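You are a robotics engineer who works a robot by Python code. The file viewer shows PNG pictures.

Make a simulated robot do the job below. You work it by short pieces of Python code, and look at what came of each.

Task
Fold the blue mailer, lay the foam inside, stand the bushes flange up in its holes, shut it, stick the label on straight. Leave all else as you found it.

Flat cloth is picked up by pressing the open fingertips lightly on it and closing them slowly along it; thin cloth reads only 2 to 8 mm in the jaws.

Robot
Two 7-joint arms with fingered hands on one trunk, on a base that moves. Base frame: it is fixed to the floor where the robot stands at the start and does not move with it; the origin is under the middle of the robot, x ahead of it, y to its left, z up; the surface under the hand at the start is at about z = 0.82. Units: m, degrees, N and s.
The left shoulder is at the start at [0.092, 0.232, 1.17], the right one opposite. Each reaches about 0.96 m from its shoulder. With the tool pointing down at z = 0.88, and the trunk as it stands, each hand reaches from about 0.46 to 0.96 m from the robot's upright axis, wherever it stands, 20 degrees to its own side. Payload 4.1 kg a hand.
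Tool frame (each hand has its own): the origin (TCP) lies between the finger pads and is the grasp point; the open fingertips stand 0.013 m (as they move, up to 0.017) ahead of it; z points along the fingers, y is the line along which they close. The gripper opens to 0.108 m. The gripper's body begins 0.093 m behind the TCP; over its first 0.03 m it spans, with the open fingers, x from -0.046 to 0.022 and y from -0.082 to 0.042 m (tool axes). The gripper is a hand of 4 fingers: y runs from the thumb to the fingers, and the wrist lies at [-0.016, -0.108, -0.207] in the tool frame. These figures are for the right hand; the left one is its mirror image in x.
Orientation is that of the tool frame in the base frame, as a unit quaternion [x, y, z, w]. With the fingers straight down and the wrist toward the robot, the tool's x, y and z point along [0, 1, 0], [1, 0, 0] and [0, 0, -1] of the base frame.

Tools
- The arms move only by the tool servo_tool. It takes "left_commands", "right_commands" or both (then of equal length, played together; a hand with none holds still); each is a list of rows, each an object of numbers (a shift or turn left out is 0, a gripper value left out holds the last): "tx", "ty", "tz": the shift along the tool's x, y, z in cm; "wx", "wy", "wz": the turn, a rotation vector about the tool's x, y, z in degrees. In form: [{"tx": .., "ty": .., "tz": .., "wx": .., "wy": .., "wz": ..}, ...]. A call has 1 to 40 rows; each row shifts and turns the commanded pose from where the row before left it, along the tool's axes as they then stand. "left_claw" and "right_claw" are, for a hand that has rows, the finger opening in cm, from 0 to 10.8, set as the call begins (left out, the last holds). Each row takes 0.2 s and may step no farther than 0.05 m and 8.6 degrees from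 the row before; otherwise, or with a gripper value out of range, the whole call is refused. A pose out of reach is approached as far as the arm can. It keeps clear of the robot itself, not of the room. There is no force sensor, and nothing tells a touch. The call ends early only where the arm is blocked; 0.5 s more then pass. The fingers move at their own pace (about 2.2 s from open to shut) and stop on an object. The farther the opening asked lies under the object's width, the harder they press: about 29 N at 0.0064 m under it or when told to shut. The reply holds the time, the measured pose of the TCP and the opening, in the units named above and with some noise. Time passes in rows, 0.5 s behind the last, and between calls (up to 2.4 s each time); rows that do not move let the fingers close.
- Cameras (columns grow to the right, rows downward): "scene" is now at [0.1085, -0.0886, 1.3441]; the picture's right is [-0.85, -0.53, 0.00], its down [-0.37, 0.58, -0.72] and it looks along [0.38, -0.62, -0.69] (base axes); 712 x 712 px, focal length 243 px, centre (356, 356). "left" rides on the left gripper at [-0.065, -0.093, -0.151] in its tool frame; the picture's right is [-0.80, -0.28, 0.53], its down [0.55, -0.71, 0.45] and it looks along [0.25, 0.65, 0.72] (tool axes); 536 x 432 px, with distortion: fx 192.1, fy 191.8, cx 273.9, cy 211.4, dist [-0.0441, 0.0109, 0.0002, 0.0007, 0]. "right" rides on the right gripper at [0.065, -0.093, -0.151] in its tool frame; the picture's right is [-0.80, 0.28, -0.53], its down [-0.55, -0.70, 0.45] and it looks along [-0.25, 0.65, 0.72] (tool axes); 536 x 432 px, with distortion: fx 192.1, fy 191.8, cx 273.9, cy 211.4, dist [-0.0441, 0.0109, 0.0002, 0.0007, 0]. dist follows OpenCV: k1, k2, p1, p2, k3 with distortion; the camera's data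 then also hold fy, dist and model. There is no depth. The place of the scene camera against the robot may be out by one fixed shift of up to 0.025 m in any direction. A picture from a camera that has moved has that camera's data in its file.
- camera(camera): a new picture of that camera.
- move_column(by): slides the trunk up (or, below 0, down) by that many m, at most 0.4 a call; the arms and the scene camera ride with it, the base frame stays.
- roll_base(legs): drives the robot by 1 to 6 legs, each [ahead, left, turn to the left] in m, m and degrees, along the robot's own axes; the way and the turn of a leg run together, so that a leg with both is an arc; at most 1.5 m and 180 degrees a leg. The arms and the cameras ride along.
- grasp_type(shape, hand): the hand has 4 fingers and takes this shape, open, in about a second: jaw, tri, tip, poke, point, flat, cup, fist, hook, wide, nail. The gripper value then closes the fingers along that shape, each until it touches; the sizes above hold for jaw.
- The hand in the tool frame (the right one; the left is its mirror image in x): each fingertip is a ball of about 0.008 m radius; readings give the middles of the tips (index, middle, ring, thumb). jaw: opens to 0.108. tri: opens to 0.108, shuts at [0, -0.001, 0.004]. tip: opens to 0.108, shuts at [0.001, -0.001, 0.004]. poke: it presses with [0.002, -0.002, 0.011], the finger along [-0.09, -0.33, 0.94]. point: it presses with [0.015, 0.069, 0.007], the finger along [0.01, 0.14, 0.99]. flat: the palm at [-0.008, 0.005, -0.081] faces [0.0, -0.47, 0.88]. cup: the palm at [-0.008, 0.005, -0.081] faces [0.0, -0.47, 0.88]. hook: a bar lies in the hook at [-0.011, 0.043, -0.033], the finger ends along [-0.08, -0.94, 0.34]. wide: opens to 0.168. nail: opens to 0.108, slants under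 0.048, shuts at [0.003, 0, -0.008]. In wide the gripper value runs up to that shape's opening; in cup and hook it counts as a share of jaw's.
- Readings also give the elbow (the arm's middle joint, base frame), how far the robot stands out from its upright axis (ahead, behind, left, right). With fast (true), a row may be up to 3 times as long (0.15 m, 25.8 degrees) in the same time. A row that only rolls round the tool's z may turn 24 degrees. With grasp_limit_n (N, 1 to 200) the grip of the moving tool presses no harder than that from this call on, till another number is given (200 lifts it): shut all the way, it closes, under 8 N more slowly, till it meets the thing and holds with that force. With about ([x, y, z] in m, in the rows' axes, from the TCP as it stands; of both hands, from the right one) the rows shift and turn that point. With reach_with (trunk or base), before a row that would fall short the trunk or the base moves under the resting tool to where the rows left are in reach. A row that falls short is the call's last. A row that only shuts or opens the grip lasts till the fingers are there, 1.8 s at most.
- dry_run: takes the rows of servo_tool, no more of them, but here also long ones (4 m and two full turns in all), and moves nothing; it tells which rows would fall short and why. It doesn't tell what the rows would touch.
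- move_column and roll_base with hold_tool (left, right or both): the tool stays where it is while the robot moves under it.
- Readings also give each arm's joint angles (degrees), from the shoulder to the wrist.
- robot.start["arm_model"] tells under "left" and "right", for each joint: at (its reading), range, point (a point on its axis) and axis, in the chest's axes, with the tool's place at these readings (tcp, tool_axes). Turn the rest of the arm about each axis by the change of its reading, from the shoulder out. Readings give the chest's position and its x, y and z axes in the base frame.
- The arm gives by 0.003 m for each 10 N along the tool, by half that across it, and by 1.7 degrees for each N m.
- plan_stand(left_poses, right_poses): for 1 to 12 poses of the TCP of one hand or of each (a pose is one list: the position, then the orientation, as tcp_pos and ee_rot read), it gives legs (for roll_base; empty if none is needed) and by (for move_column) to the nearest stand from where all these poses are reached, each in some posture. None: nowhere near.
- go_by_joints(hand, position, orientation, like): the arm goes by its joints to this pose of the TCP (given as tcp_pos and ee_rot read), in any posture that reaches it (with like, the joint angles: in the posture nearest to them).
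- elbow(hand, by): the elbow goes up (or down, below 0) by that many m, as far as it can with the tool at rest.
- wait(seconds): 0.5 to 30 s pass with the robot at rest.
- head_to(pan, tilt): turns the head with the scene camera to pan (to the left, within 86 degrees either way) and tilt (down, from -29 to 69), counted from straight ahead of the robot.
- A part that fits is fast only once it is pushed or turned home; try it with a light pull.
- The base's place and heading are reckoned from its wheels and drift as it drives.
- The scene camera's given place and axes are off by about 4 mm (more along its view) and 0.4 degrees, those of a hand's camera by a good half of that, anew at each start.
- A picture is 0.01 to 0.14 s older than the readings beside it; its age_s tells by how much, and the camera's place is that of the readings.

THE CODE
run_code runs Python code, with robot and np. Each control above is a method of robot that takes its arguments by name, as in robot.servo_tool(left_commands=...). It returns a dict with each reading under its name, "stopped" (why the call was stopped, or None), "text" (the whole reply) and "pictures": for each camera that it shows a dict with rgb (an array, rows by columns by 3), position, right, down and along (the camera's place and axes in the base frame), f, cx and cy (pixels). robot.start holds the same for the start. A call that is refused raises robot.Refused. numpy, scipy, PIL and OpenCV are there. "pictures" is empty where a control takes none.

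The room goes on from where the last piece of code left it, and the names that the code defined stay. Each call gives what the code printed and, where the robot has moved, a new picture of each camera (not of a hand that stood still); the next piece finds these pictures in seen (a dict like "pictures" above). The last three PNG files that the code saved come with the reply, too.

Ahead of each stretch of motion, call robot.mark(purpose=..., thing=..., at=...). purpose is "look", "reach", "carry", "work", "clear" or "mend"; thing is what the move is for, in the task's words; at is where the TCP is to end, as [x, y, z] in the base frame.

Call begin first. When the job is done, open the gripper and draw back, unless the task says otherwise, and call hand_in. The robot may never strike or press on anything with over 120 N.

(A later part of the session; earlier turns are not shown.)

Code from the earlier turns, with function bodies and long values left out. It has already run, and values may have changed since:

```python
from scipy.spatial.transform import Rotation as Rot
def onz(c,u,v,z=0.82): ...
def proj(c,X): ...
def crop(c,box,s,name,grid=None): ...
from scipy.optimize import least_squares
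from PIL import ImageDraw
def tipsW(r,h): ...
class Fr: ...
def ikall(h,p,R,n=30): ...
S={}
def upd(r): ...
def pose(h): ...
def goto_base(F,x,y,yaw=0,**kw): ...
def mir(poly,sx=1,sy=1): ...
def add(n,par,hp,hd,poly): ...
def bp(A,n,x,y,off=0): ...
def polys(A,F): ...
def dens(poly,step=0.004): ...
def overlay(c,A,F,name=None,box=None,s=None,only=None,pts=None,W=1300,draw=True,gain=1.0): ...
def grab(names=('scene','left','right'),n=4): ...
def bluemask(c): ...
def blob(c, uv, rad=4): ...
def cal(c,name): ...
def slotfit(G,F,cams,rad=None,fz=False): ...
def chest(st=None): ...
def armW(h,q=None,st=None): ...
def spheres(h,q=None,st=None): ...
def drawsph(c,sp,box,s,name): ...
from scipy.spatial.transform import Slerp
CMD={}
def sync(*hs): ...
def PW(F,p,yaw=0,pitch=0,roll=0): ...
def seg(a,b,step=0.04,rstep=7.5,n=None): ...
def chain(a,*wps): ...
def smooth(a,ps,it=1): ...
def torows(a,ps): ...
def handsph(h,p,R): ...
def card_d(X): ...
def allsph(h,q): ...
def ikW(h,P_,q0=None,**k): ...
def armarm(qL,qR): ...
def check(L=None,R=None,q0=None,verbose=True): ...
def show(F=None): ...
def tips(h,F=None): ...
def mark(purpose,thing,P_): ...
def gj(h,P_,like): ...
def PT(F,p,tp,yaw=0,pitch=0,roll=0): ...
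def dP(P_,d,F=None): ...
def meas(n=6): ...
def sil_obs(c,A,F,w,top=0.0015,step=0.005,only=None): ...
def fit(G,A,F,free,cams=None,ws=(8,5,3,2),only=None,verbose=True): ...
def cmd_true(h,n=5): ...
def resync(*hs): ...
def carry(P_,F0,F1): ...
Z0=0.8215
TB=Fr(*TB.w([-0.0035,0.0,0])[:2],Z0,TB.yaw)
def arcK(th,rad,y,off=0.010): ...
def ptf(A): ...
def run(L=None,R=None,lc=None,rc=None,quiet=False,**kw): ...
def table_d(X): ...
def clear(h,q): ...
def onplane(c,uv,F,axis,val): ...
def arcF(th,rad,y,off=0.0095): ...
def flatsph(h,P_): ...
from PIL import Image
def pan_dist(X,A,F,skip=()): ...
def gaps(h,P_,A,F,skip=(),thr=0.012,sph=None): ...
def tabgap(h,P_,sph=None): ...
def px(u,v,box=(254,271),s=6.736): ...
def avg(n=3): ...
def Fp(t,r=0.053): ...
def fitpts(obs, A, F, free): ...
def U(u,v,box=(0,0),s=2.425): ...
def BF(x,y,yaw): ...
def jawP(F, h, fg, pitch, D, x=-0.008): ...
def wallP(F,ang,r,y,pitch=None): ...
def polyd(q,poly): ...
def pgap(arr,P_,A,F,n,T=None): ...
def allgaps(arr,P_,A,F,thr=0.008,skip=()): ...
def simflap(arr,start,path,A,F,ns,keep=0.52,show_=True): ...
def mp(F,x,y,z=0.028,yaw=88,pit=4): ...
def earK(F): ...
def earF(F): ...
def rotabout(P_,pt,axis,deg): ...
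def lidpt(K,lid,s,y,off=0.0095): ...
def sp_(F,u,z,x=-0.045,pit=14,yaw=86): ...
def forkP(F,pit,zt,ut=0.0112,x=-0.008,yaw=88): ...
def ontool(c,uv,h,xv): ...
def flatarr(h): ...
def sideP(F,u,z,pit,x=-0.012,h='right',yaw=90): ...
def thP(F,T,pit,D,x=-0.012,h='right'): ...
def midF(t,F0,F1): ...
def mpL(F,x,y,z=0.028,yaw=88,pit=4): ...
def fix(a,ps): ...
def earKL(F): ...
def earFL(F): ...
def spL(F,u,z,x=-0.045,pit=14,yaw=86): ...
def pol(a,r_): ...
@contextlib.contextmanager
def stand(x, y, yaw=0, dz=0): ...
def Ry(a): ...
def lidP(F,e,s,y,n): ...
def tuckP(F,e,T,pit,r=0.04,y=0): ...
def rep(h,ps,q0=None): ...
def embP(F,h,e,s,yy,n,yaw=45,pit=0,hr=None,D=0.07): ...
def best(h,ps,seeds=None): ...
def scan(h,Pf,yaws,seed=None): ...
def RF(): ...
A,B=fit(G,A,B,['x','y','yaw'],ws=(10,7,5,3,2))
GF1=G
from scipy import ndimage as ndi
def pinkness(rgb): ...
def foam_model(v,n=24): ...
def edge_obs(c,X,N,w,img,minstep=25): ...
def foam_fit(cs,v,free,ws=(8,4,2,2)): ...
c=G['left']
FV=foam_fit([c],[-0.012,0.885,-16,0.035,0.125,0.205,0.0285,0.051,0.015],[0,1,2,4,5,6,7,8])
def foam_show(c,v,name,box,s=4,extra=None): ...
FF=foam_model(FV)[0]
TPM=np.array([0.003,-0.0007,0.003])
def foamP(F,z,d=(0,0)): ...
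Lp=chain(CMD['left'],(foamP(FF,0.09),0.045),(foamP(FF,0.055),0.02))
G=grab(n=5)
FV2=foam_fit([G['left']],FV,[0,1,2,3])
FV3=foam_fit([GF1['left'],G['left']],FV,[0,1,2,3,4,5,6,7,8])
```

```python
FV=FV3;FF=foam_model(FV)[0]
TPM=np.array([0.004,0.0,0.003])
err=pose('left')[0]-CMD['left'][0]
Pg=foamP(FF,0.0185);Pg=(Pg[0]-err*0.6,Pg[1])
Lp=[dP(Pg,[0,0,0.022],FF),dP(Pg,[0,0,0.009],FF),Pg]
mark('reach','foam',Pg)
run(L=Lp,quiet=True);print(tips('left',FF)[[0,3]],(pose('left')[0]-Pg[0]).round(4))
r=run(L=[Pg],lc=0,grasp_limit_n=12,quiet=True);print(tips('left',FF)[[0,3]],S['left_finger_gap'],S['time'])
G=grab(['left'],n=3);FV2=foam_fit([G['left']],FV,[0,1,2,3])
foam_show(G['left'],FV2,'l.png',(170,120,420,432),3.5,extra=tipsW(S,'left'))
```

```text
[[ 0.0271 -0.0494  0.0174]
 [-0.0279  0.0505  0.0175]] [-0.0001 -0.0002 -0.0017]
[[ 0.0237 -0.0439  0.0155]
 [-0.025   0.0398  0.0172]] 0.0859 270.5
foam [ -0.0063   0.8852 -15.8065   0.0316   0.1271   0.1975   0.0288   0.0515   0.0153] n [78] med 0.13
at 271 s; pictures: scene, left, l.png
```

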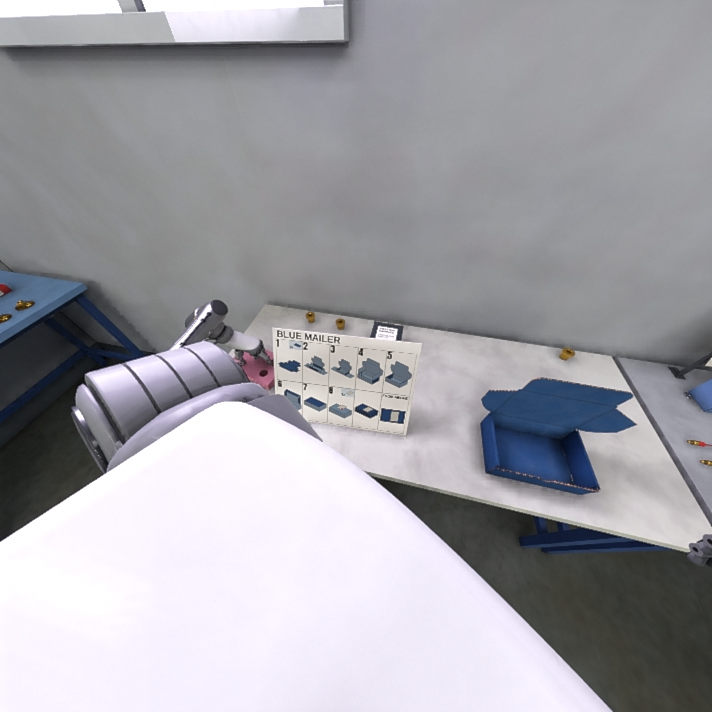

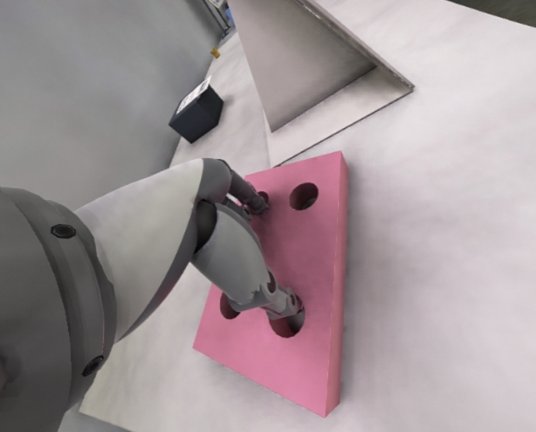

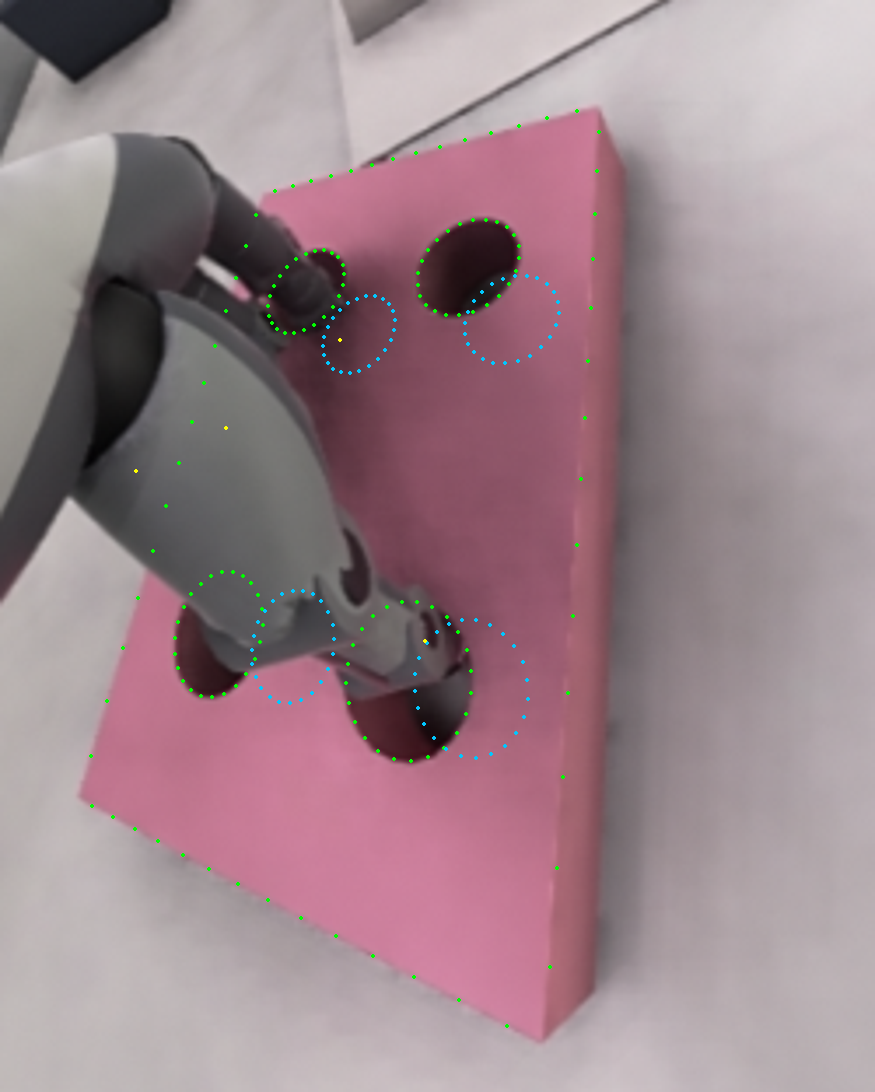

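```python
from scipy.interpolate import CubicSpline,PchipInterpolator
def spline(a,wps,step=0.048,rstep=8.0,ease=(0.35,0.35)):
    # smooth path through poses; eased ends
    ps=[a]+list(wps);X=np.array([p[0] for p in ps]);Rs=Rot.from_matrix([p[1] for p in ps])
    d=np.maximum(np.linalg.norm(np.diff(X,axis=0),axis=1)/step,np.degrees((Rs[:-1].inv()*Rs[1:]).magnitude())/rstep);t=np.r_[0,np.cumsum(d)]
    cs=PchipInterpolator(t,X);sl=Slerp(t,Rs)
    tt=np.linspace(0,t[-1],400);XX=cs(tt);RR=sl(tt)
    ds=np.maximum(np.linalg.norm(np.diff(XX,axis=0),axis=1)/step,np.degrees((RR[:-1].inv()*RR[1:]).magnitude())/rstep);s=np.r_[0,np.cumsum(ds)]
    v=np.minimum(1,np.minimum(ease[0]+s*0.45,ease[1]+(s[-1]-s)*0.45));T_=np.r_[0,np.cumsum(ds/v[1:])];n=int(np.ceil(T_[-1]))
    tk=np.interp(np.linspace(0,T_[-1],n+1)[1:],T_,tt);tk[-1]=t[-1]
    return [(cs(k),sl(k).as_matrix()) for k in tk]
def trace(h,ps,q=None,every=3):
    q=np.array(S[h+'_joint angles'] if q is None else q)
    for i,p in enumerate(ps):
        q,e,mg,pts=ikW(h,p,q,it=14,ctr=0.05)
        if i%every==0 or i==len(ps)-1: print(i,TB.l(p[0]).round(2),'e %.3f mg %.0f'%(e,mg),np.round(clear(h,q),3),'elbow',TB.l(armW(h,q)[2][3]).round(2),q.round())
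    return q
FV=FV2;FF=foam_model(FV)[0];GF=pose('left')
def foamAt(F,x,y,z,yaw=0):
    o=F.w([x,y,0]);p=carry(GF,FF,Fr(o[0],o[1],Z0,F.yaw+yaw));return p[0]+[0,0,z],p[1]
Lp=spline(CMD['left'],[foamAt(TB,-0.006,0.89,0.06,-16),foamAt(TB,0.0,0.885,0.25,-14),foamAt(TB,0.03,0.76,0.325,-10),foamAt(TB,0.03,0.5,0.325,-4),foamAt(TB,-0.10,0.22,0.30,0),foamAt(B,-0.02,0.03,0.2),foamAt(B,-0.008,0.0,0.10)])
print(len(Lp));trace('left',Lp+[foamAt(B,0,0,0.004)],every=2);check(L=Lp)
def foampts(P_):
    g=np.array([[x,y,z] for x in np.linspace(-0.064,0.064,5) for y in np.linspace(-0.099,0.099,7) for z in(0,0.03)]);t=(FF.w(g)-GF[0])@GF[1];return np.c_[t,np.zeros(len(t))]
FA=foampts(0)
print([round(min(card_d(p[0]+p[1]@x[:3]) for x in FA),3) for p in Lp]);print([allgaps(FA,p,A,B,0.03) for p in Lp[-12:]])
```

```text
30
0 [-0.01  0.89  0.04] e 0.000 mg 33 [0.125 0.316 0.091] elbow [-0.35  0.89  0.32] [-24.  48.  35.  79.  90. -82. -82.]
2 [-0.01  0.89  0.13] e 0.000 mg 30 [0.102 0.315 0.172] elbow [-0.36  0.92  0.35] [-29.  52.  41.  88.  95. -85. -74.]
4 [-0.    0.89  0.22] e 0.000 mg 26 [0.1   0.311 0.267] elbow [-0.36  0.94  0.39] [-34.  58.  50.  95. 101. -89. -65.]
6 [0.   0.86 0.31] e 0.000 mg 24 [0.114 0.302 0.353] elbow [-0.35  0.95  0.43] [-37.  62.  57. 102. 105. -91. -53.]
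8 [0.02 0.78 0.34] e 0.000 mg 30 [0.104 0.281 0.366] elbow [-0.32  0.95  0.44] [-34.  66.  54. 112. 104. -85. -37.]
10 [0.04 0.68 0.35] e 0.000 mg 23 [0.104 0.266 0.374] elbow [-0.29  0.94  0.45] [-28.  71.  44. 121.  98. -76. -22.]
12 [0.04 0.59 0.35] e 0.000 mg 15 [0.099 0.266 0.393] elbow [-0.24  0.93  0.47] [-20.  77.  30. 129.  90. -68.  -4.]
14 [0.03 0.5  0.35] e 0.000 mg 9 [0.09  0.275 0.393] elbow [-0.18  0.9   0.51] [ -3.  85.   6. 135.  78. -60.  17.]
16 [-0.01  0.41  0.34] e 0.000 mg 3 [0.075 0.306 0.39 ] elbow [-0.12  0.84  0.48] [ 21.  79. -19. 141.  65. -67.  35.]
18 [-0.05  0.32  0.33] e 0.009 mg 1 [0.074 0.346 0.356] elbow [-0.08  0.75  0.43] [ 36.  65. -34. 143.  53. -80.  49.]
20 [-0.1   0.24  0.32] e 0.000 mg 3 [0.067 0.341 0.328] elbow [-0.05  0.65  0.4 ] [ 47.  51. -48. 141.  43. -90.  59.]
22 [-0.13  0.15  0.3 ] e 0.000 mg 12 [0.059 0.339 0.318] elbow [-0.05  0.55  0.39] [ 55.  39. -58. 132.  37. -92.  65.]
24 [-0.16  0.07  0.27] e 0.000 mg 25 [0.058 0.358 0.312] elbow [-0.06  0.47  0.39] [ 59.  27. -66. 119.  32. -88.  68.]
26 [-0.17 -0.    0.21] e 0.000 mg 35 [0.06  0.387 0.26 ] elbow [-0.09  0.42  0.37] [ 60.  18. -72. 103.  28. -80.  68.]
28 [-0.16 -0.03  0.14] e 0.000 mg 37 [0.056 0.41  0.188] elbow [-0.12  0.41  0.35] [ 57.  14. -76.  91.  24. -70.  68.]
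30 [-0.15 -0.03  0.02] e 0.000 mg 32 [0.067 0.447 0.072] elbow [-0.16  0.4   0.3 ] [ 51.   9. -81.  73.  17. -55.  68.]
left n 30 err 0.009 margin 1 card 0.056 wall 0.265 table 0.091 q [ 56.  13. -77.  88.  23. -67.  68.]
arm-arm 0.092 at 27
[np.float64(0.094), np.float64(0.086), np.float64(0.077), np.float64(0.067), np.float64(0.059), np.float64(0.053), np.float64(0.037), np.float64(0.048), np.float64(0.063), np.float64(0.064), np.float64(0.064), np.float64(0.064), np.float64(0.064), np.float64(0.064), np.float64(0.064), np.float64(0.063), np.float64(0.061), np.float64(0.057), np.float64(0.053), np.float64(0.048), np.float64(0.045), np.float64(0.058), np.float64(0.093), np.float64(0.132), np.float64(0.17), np.float64(0.205), np.float64(0.23), np.float64(0.24), np.float64(0.245), np.float64(0.247)]
[{}, {}, {}, {}, {'T': (12.4, 56)}, {'T': (0.7, 56)}, {'T': (13.5, 57)}, {'lid': (26.2, 56), 'T': (24.2, 57)}, {'lid': (25.2, 67), 'T': (25.2, 67), 'dL': (26.4, 68)}, {'lid': (22.5, 69), 'dL': (22.5, 69)}, {'lid': (20.7, 67), 'dL': (22.2, 69), 'dR': (24.7, 57)}, {'lid': (19.3, 69), 'dL': (22.1, 69), 'dR': (22.1, 57)}]
at 271 s; pictures: none, as the robot has not moved
```

```python
Lp=spline(CMD['left'],[foamAt(TB,-0.006,0.895,0.06,-16),foamAt(TB,0.0,0.895,0.25,-14),foamAt(TB,0.03,0.76,0.325,-10),foamAt(TB,0.05,0.5,0.325,-8),foamAt(TB,0.02,0.28,0.325,-6),foamAt(TB,-0.11,0.08,0.32,-3),foamAt(B,-0.03,0.01,0.26),foamAt(B,-0.018,0.0,0.17),foamAt(B,-0.008,0.0,0.095)])
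print(len(Lp));trace('left',Lp+[foamAt(B,0,0,0.004)],every=3)
cf=[round(float(min(card_d(p[0]+p[1]@x[:3]) for x in FA)),3) for p in Lp];gl=[allgaps(FA,p,A,B,0.015) for p in Lp];print(min(cf),[g for g in gl if g])
LPF=Lp
```

```text
32
0 [-0.01  0.89  0.04] e 0.000 mg 33 [0.127 0.316 0.091] elbow [-0.34  0.89  0.32] [-24.  49.  35.  78.  90. -82. -82.]
3 [-0.01  0.9   0.17] e 0.000 mg 28 [0.099 0.313 0.221] elbow [-0.36  0.93  0.37] [-32.  55.  45.  91.  98. -87. -70.]
6 [0.   0.87 0.31] e 0.000 mg 24 [0.12  0.302 0.353] elbow [-0.35  0.95  0.43] [-37.  63.  57. 100. 105. -91. -54.]
9 [0.03 0.74 0.35] e 0.000 mg 28 [0.103 0.273 0.369] elbow [-0.31  0.95  0.44] [-31.  68.  50. 116. 102. -82. -31.]
12 [0.04 0.6  0.35] e 0.000 mg 18 [0.105 0.259 0.393] elbow [-0.24  0.92  0.47] [-19.  78.  29. 126.  93. -68.  -9.]
15 [0.05 0.45 0.35] e 0.000 mg 13 [0.099 0.257 0.393] elbow [-0.14  0.86  0.51] [ 14.  84. -10. 131.  79. -60.  16.]
18 [0.02 0.31 0.35] e 0.000 mg 15 [0.085 0.277 0.371] elbow [-0.06  0.74  0.45] [ 40.  65. -32. 129.  62. -74.  33.]
21 [-0.04  0.18  0.34] e 0.000 mg 17 [0.09  0.327 0.351] elbow [-0.03  0.61  0.43] [ 54.  48. -47. 127.  50. -83.  48.]
24 [-0.12  0.07  0.34] e 0.000 mg 25 [0.097 0.338 0.356] elbow [-0.04  0.47  0.43] [ 65.  31. -59. 119.  42. -88.  62.]
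27 [-0.18 -0.02  0.26] e 0.000 mg 33 [0.09  0.383 0.307] elbow [-0.09  0.39  0.41] [ 67.  17. -71. 103.  33. -82.  70.]
30 [-0.16 -0.03  0.14] e 0.000 mg 37 [0.06  0.407 0.183] elbow [-0.11  0.4   0.35] [ 59.  14. -78.  90.  24. -68.  70.]
32 [-0.15 -0.03  0.02] e 0.000 mg 33 [0.066 0.445 0.072] elbow [-0.15  0.4   0.31] [ 52.  10. -83.  73.  18. -54.  70.]
0.045 []
at 271 s; pictures: none, as the robot has not moved
```

```python
mark('carry','foam',LPF[-1])
run(L=LPF[:5],quiet=True);show(TB)
G=grab(['left'],n=3)
def held_pts():
    F,X,N,K_=foam_model(FV);p,R=pose('left');return p+((X-GF[0])@GF[1])@R.T
def ptshow(c,X,name,box,s=3.5,X2=None,gain=1):
    im=Image.fromarray(np.clip(c['rgb']*float(gain),0,255).astype(np.uint8)).crop(box).resize((int((box[2]-box[0])*s),int((box[3]-box[1])*s)),Image.BICUBIC);d=ImageDraw.Draw(im)
    for XX,col in((X,(0,255,0)),(X2,(255,255,0))):
        if XX is None: continue
        for u,w in (proj(c,XX)+.5-box[:2])*s: d.ellipse([u-1.5,w-1.5,u+1.5,w+1.5],fill=col)
    d.text((3,3),f'box {box} s {s}',fill=(255,0,0));im.save(name)
ptshow(G['left'],held_pts(),'l.png',(170,120,420,432))
```

```text
left tip gap 0.0827 tcp [-0.0036  0.8984  0.2212] err mm [0.6 0.5 0.1] rot [ 0.1 -0.2 -0.1] q [-33, 57, 51, 93, 99, -92, -65] card 0.108
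right jaw gap 0.0318 tcp [-0.4012 -0.0813  0.2888] err mm [ 0.9 -1.2 -0.1] rot [ 0.1 -0.1  0. ] q [110, 102, -147, 144, 27, -23, 60] card 0.507
at 272 s; pictures: scene, left, l.png
```

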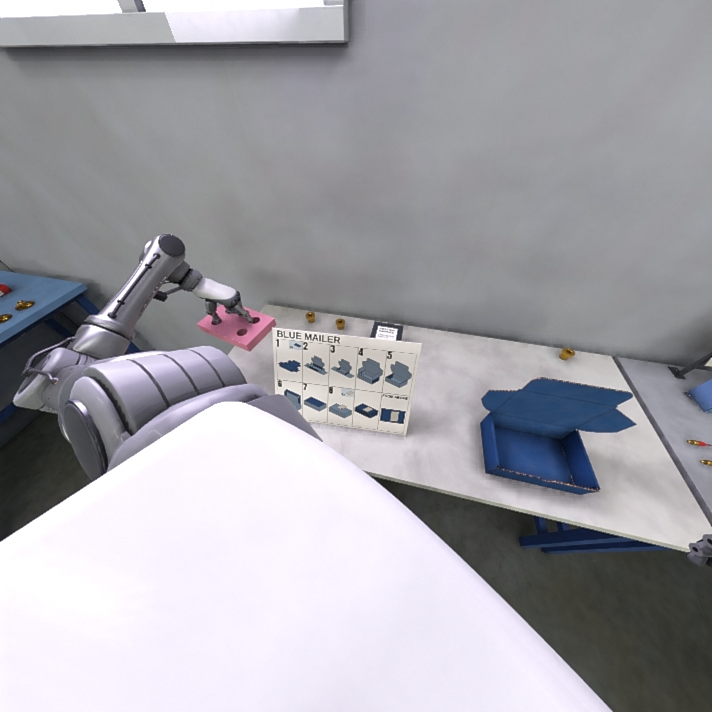

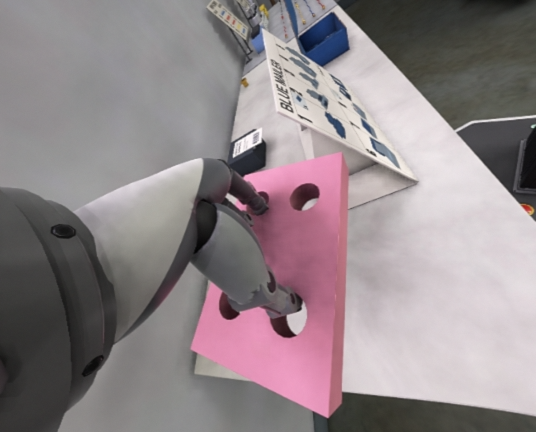

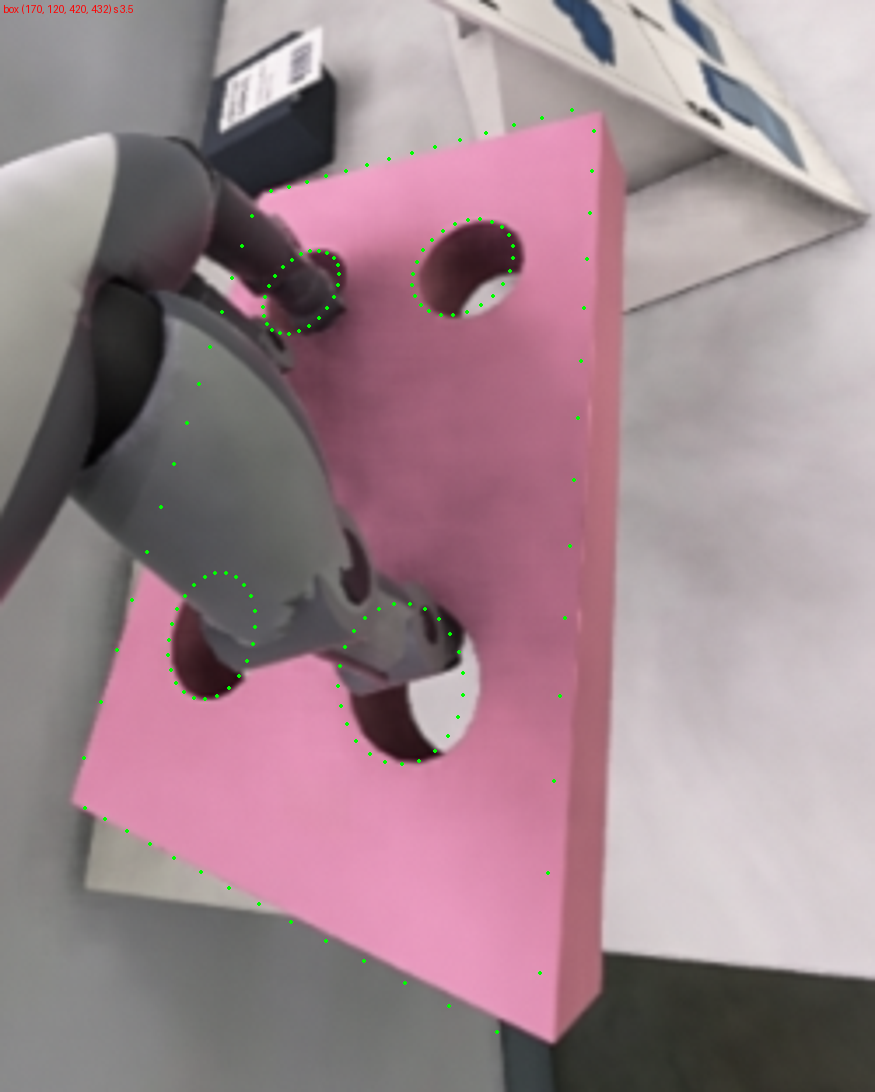

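```python
run(L=LPF[5:27],quiet=True);show(TB);print(TB.l(S['left_elbow']))
q=trace('left',LPF[27:]+[foamAt(B,0,0,0.004)],every=1)
if min(clear('left',S['left_joint angles'])[0],clear('left',q)[0])>0.045:
    run(L=LPF[27:],quiet=True);show(TB);print(TB.l(S['left_elbow']))
G=grab(n=4)
A,B2=fit(G,A,B,['x','y','yaw'],cams=['left','right'])
overlay(G['left'],A,B2,'l.png',pts=held_pts());overlay(G['right'],A,B2,'r.png',pts=held_pts());overlay(G['scene'],A,B2,'s.png',box=(330,250,680,530))
```

```text
left tip gap 0.0801 tcp [-0.1752 -0.0065  0.3036] err mm [-2.4 -2.5  2.4] rot [0.2 0.1 0.1] q [61, 15, -59, 108, 31, -93, 61] card 0.072
right jaw gap 0.0318 tcp [-0.4022 -0.0828  0.2884] err mm [-0.2 -2.7 -0.5] rot [0. 0. 0.] q [109, 102, -147, 144, 25, -23, 61] card 0.509
[-0.1024  0.3912  0.3765]
0 [-0.18 -0.02  0.26] e 0.000 mg 27 [0.069 0.407 0.291] elbow [-0.11  0.39  0.37] [ 59.  13. -63. 103.  28. -88.  62.]
1 [-0.17 -0.03  0.21] e 0.000 mg 33 [0.062 0.413 0.262] elbow [-0.12  0.4   0.35] [ 57.  13. -67.  99.  25. -82.  62.]
2 [-0.16 -0.03  0.17] e 0.000 mg 36 [0.058 0.421 0.217] elbow [-0.13  0.4   0.33] [ 54.  13. -69.  94.  22. -76.  63.]
3 [-0.16 -0.03  0.14] e 0.000 mg 35 [0.058 0.427 0.186] elbow [-0.13  0.41  0.32] [ 53.  12. -71.  90.  20. -72.  63.]
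4 [-0.16 -0.03  0.12] e 0.000 mg 35 [0.058 0.432 0.166] elbow [-0.14  0.41  0.32] [ 52.  12. -72.  88.  19. -69.  63.]
5 [-0.15 -0.03  0.02] e 0.000 mg 32 [0.07  0.448 0.075] elbow [-0.17  0.41  0.29] [ 47.   9. -76.  74.  14. -57.  64.]
left tip gap 0.0784 tcp [-0.1548 -0.0302  0.118 ] err mm [ 1.6 -2.   2.2] rot [-0.2 -0.2  0.1] q [50, 11, -70, 88, 18, -70, 61] card 0.059
right jaw gap 0.0318 tcp [-0.4023 -0.0827  0.2876] err mm [-0.2 -2.6 -1.3] rot [0. 0. 0.] q [110, 102, -147, 145, 26, -23, 60] card 0.509
[-0.1484  0.412   0.3056]
{'left': (78, 0.9), 'right': (231, 0.48)} pose [-0.1472 -0.0326  0.    ] -1.37 z 0.8215 {'K': 87.0, 'lid': 6.0, 'dR': 23.5, 'eKR': 90.0, 'eKL': 90.0, 'T': 0.0, 'dL': 1.4, 'F': 84.0, 'eFL': 90.0, 'eFR': 90.0, 'oR': 89.0, 'rollR': 180.0, 'oL': 90.0, 'sL': 41.4, 'iL': 0.0, 'rollL': 180.0}
at 279 s; pictures: scene, left, l.png, r.png, s.png
```

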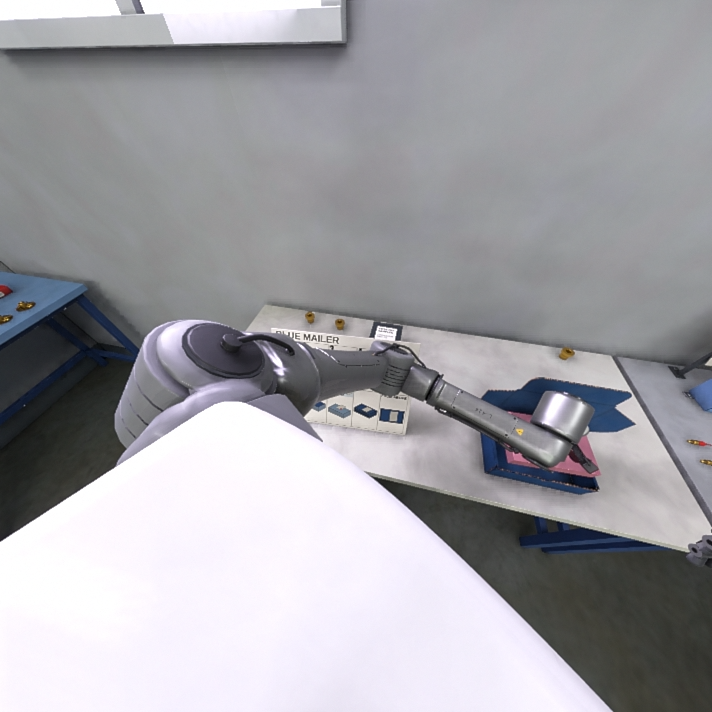

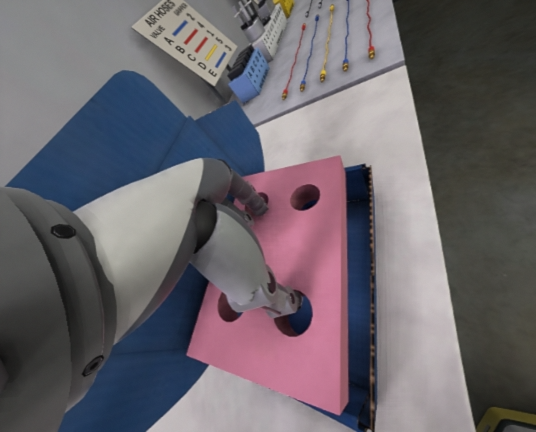

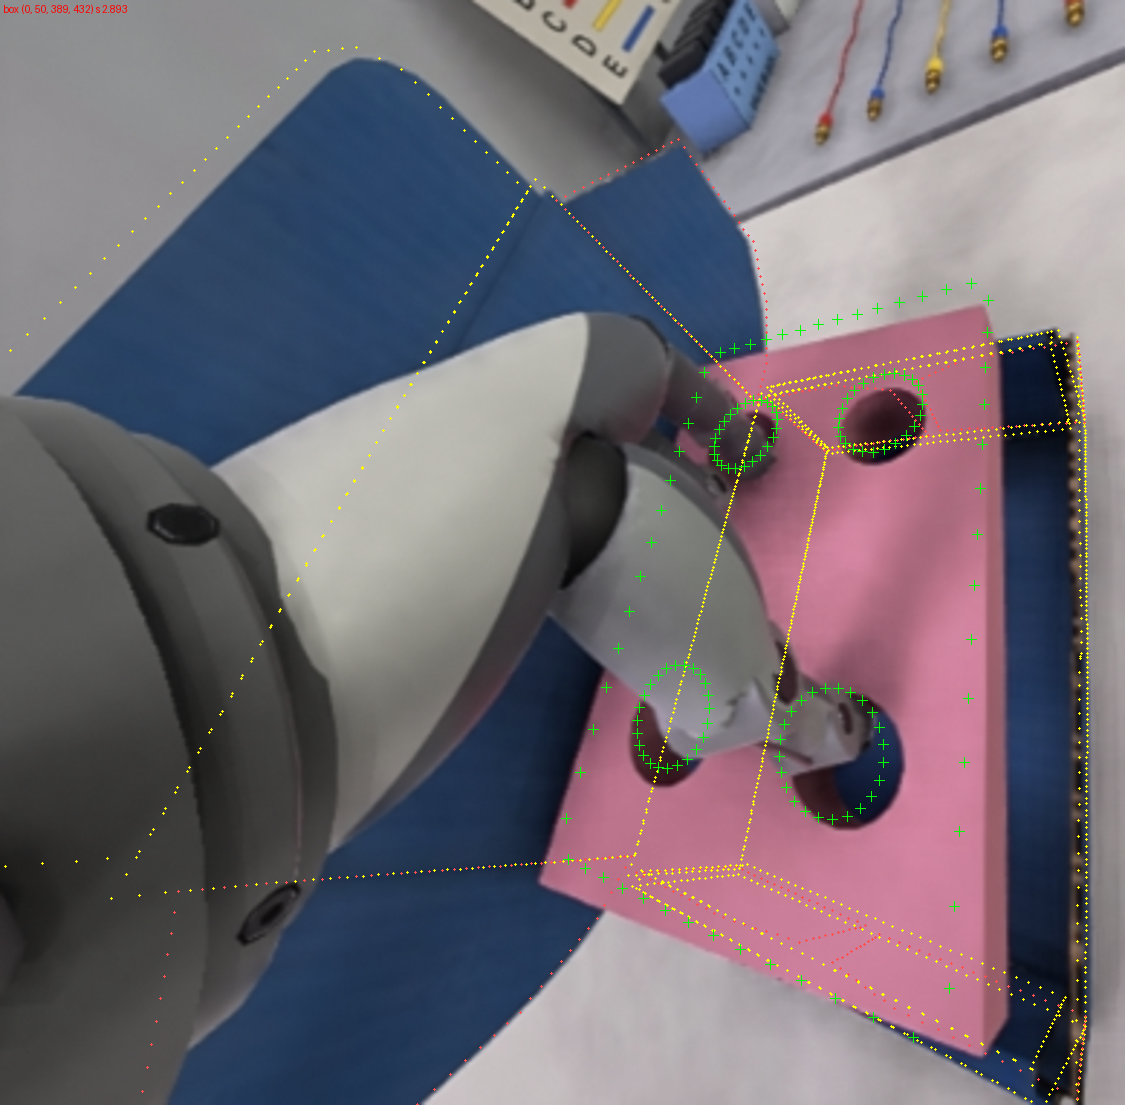

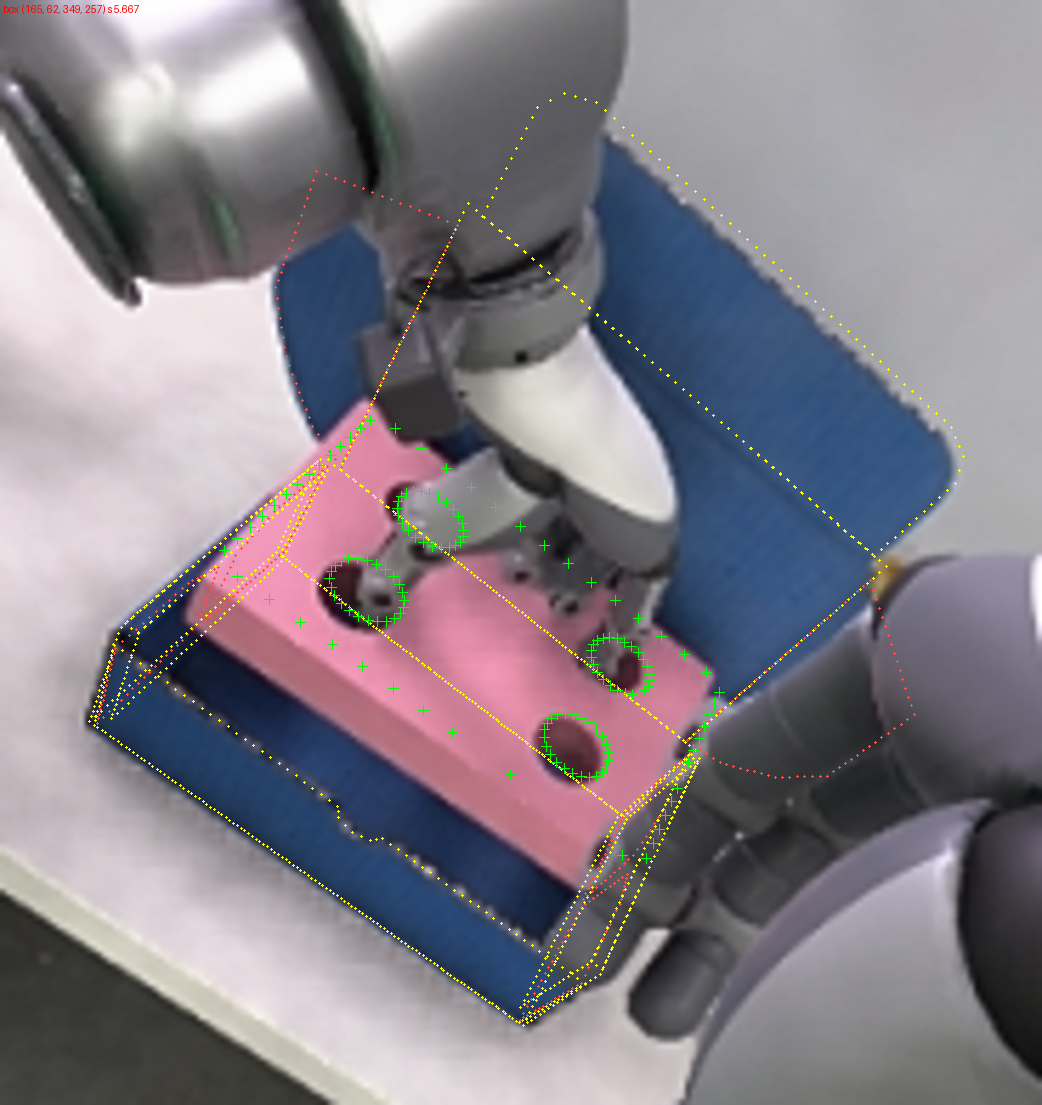

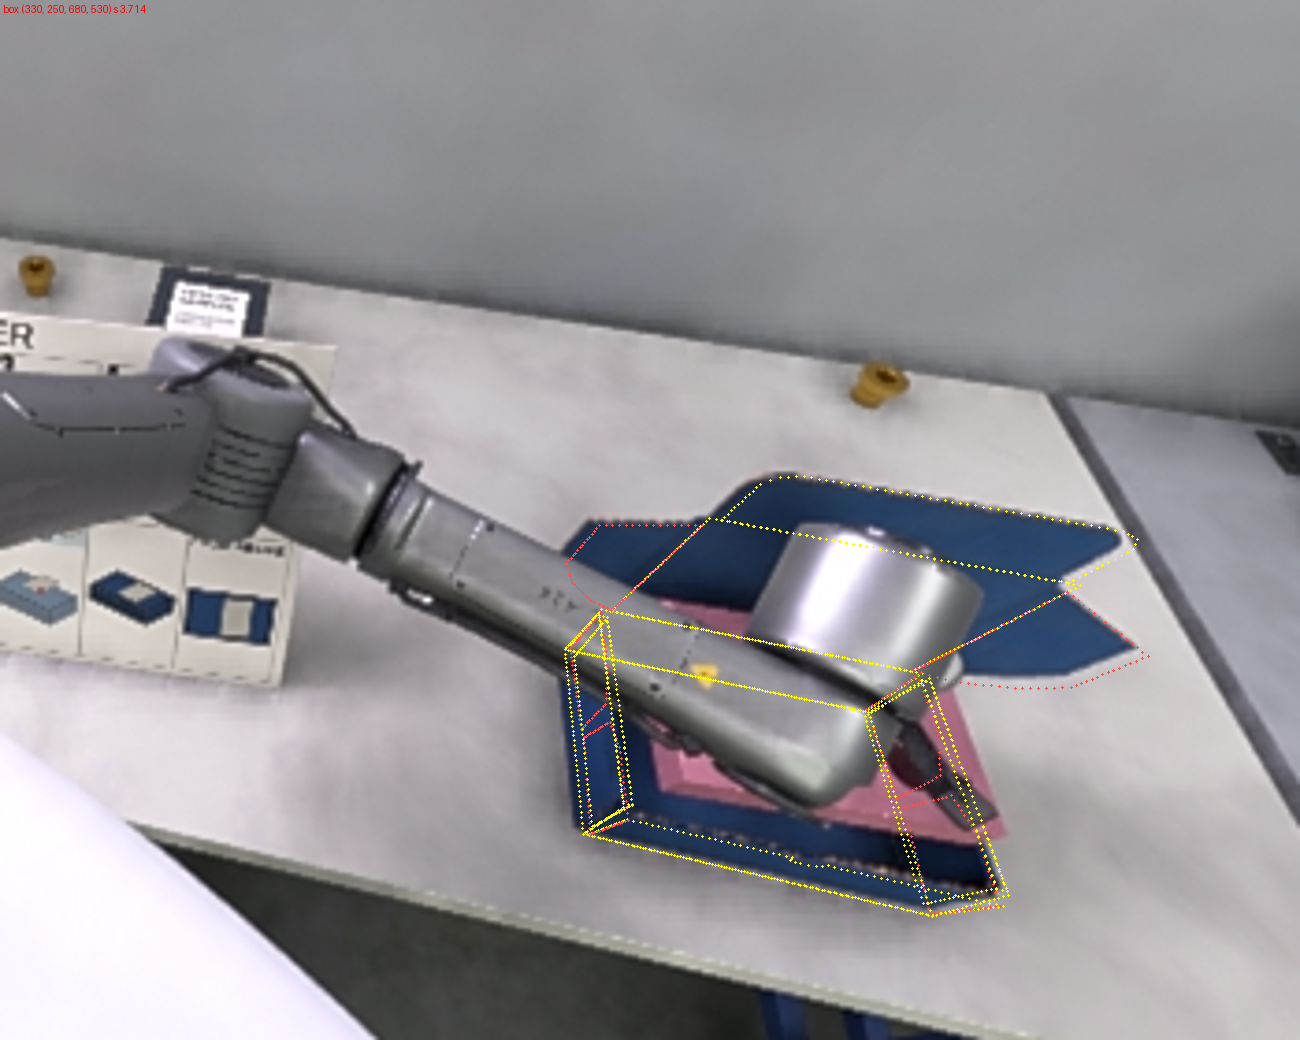

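```python
F0_,X0,N0,K0=foam_model(FV);XL=F0_.l(X0);NL=N0@F0_.R
def foam6(cs,T,ws=(8,5,3,2)):
    o,R=T;imgs=[c['rgb'][...,0].astype(float)-0.6*c['rgb'][...,1] for c in cs]
    for w in ws:
        X=o+XL@R.T;N=NL@R.T;obs=[edge_obs(c,X,N,w,im,22) for c,im in zip(cs,imgs)]
        def rs(d):
            X=o+d[:3]+XL@(Rot.from_rotvec(d[3:]).as_matrix()@R).T
            return np.concatenate([((proj(c,X[[a[0] for a in ob]])-np.array([a[1] for a in ob]))*np.array([a[2] for a in ob])).sum(1) for c,ob in zip(cs,obs)])
        s=least_squares(rs,np.zeros(6),loss='cauchy',f_scale=max(0.5,w/3),x_scale=0.01);o=o+s.x[:3];R=Rot.from_rotvec(s.x[3:]).as_matrix()@R
    print('n',[len(x) for x in obs],'med',np.median(np.abs(s.fun)).round(2));return o,R
p,R=pose('left');T0=(p+R@(GF[1].T@(FF.o-GF[0])),R@GF[1].T@FF.R)
T1=foam6([G['left']],T0,ws=(10,8,5,3,2))
print(B2.l(T1[0]),Rot.from_matrix(B2.R.T@T1[1]).as_rotvec(degrees=True))
cor=np.array([[x,y,z] for z in(0,0.031) for x in(-.0636,.0636) for y in(-.0987,.0987)]);print(B2.l(T1[0]+cor@T1[1].T))
print(np.array(S['left_fingertips']),(tipsW(S,'left')-T1[0])@T1[1])
ptshow(G['left'],T1[0]+XL@T1[1].T,'l.png',(170,120,420,432));ptshow(G['right'],T1[0]+XL@T1[1].T,'r.png',(165,100,330,257),6)
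```

```text
n [82] med 0.13
[-0.0024  0.0049  0.096 ] [ 2.326  -5.3194  4.2068]
[[-0.0581 -0.098   0.0864]
 [-0.0729  0.0988  0.0937]
 [ 0.0682 -0.0889  0.0983]
 [ 0.0534  0.1078  0.1057]
 [-0.0609 -0.0993  0.1172]
 [-0.0758  0.0974  0.1245]
 [ 0.0654 -0.0902  0.1292]
 [ 0.0505  0.1065  0.1365]]
[[-0.0002  0.0481  0.0053]
 [ 0.0088 -0.0029 -0.0628]
 [ 0.027  -0.0042 -0.0708]
 [ 0.006  -0.0455  0.0028]] [[ 0.0194 -0.0438  0.0171]
 [ 0.0086  0.0084  0.084 ]
 [ 0.0245  0.0187  0.0901]
 [-0.0205  0.0411  0.0191]]
at 279 s; pictures: l.png, r.png
```

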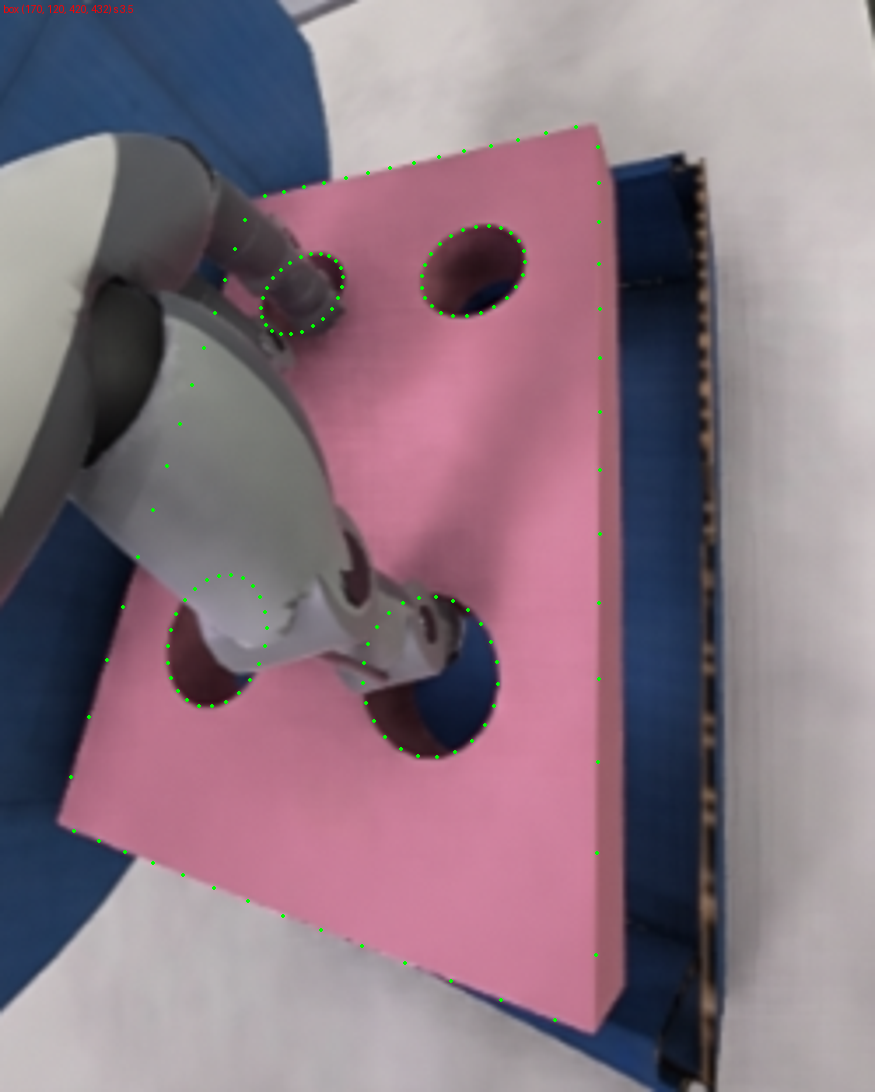

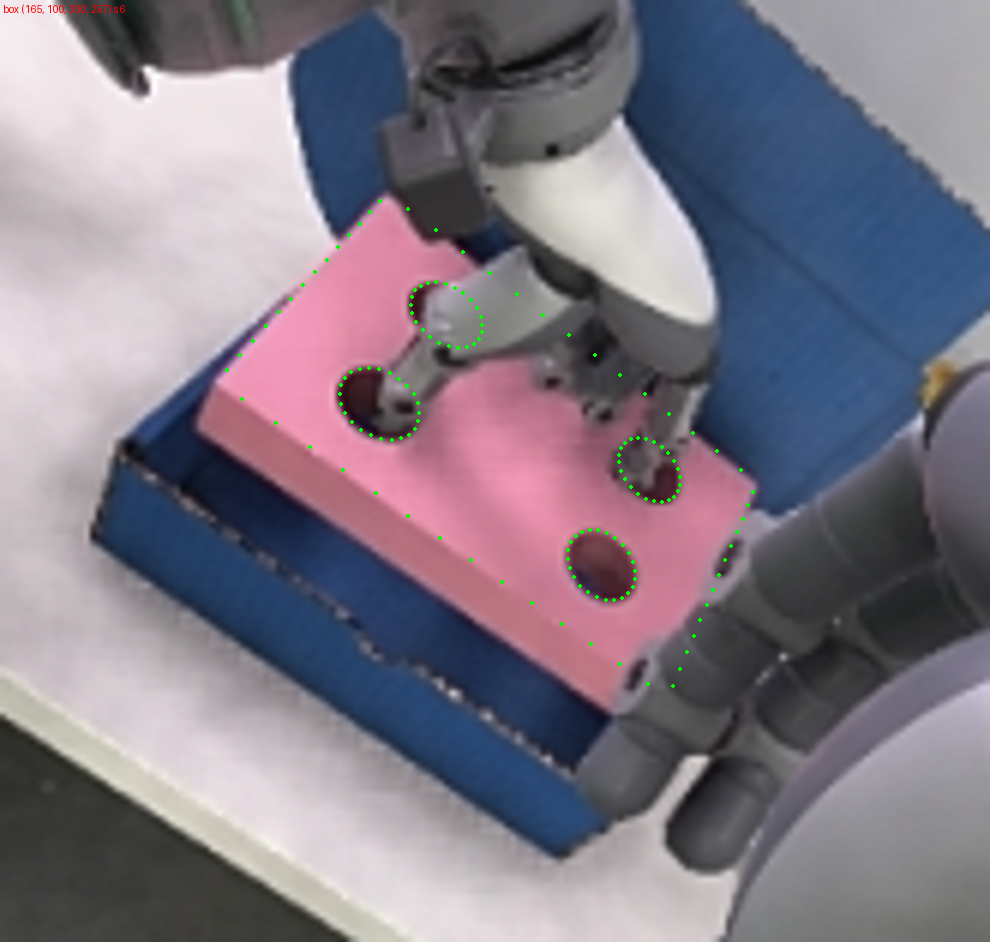

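```python
B=B2
p,R=pose('left');oh=R.T@(T1[0]-p);Rh=R.T@T1[1];err=p-CMD['left'][0]
def foamIn(z,x=0.001,y=0.0):
    Rt=B.R@Rh.T;return B.w([x,y,z])-Rt@oh-err*0.7,Rt
Lp=fix(CMD['left'],[foamIn(0.084),foamIn(0.07),foamIn(0.048),foamIn(0.026),foamIn(0.011),foamIn(0.004)])
check(L=Lp)
mark('carry','foam',Lp[-1])
run(L=Lp)
G=grab(['left','right'],n=3)
p,R=pose('left');T2=foam6([G['left']],(p+R@oh,R@Rh))
A,B3=fit(G,A,B,['x','y','yaw'],cams=['left','right'])
print(B3.l(T2[0]),Rot.from_matrix(B3.R.T@T2[1]).as_rotvec(degrees=True))
overlay(G['left'],A,B3,'l.png',pts=T2[0]+XL@T2[1].T,box=(150,80,450,432))
```

```text
left n 6 err 0.000 margin 32 card 0.053 wall 0.431 table 0.072 q [ 46.   9. -72.  74.  20. -51.  56.]
arm-arm 0.131 at 0
left tip gap 0.0773 tcp [-0.003  -0.0023  0.0274] err mm [ 0.6 -2.2  2.5] rot [-0.1 -0.  -0. ] q [46, 9, -72, 74, 20, -51, 55] card 0.066
right jaw gap 0.0318 tcp [-0.2539 -0.0562  0.2877] err mm [-0.2 -2.6 -1.2] rot [0. 0. 0.] q [109, 102, -147, 145, 26, -23, 60] card 0.509
n [101] med 0.13
{'left': (125, 0.39), 'right': (252, 0.62)} pose [-0.1488 -0.0322  0.    ] -0.86 z 0.8215 {'K': 87.0, 'lid': 6.0, 'dR': 23.5, 'eKR': 90.0, 'eKL': 90.0, 'T': 0.0, 'dL': 1.4, 'F': 84.0, 'eFL': 90.0, 'eFR': 90.0, 'oR': 89.0, 'rollR': 180.0, 'oL': 90.0, 'sL': 41.4, 'iL': 0.0, 'rollL': 180.0}
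[-0.0011 -0.0032  0.0056] [-0.4277  0.1489 -0.9884]
at 281 s; pictures: scene, left, l.png
```

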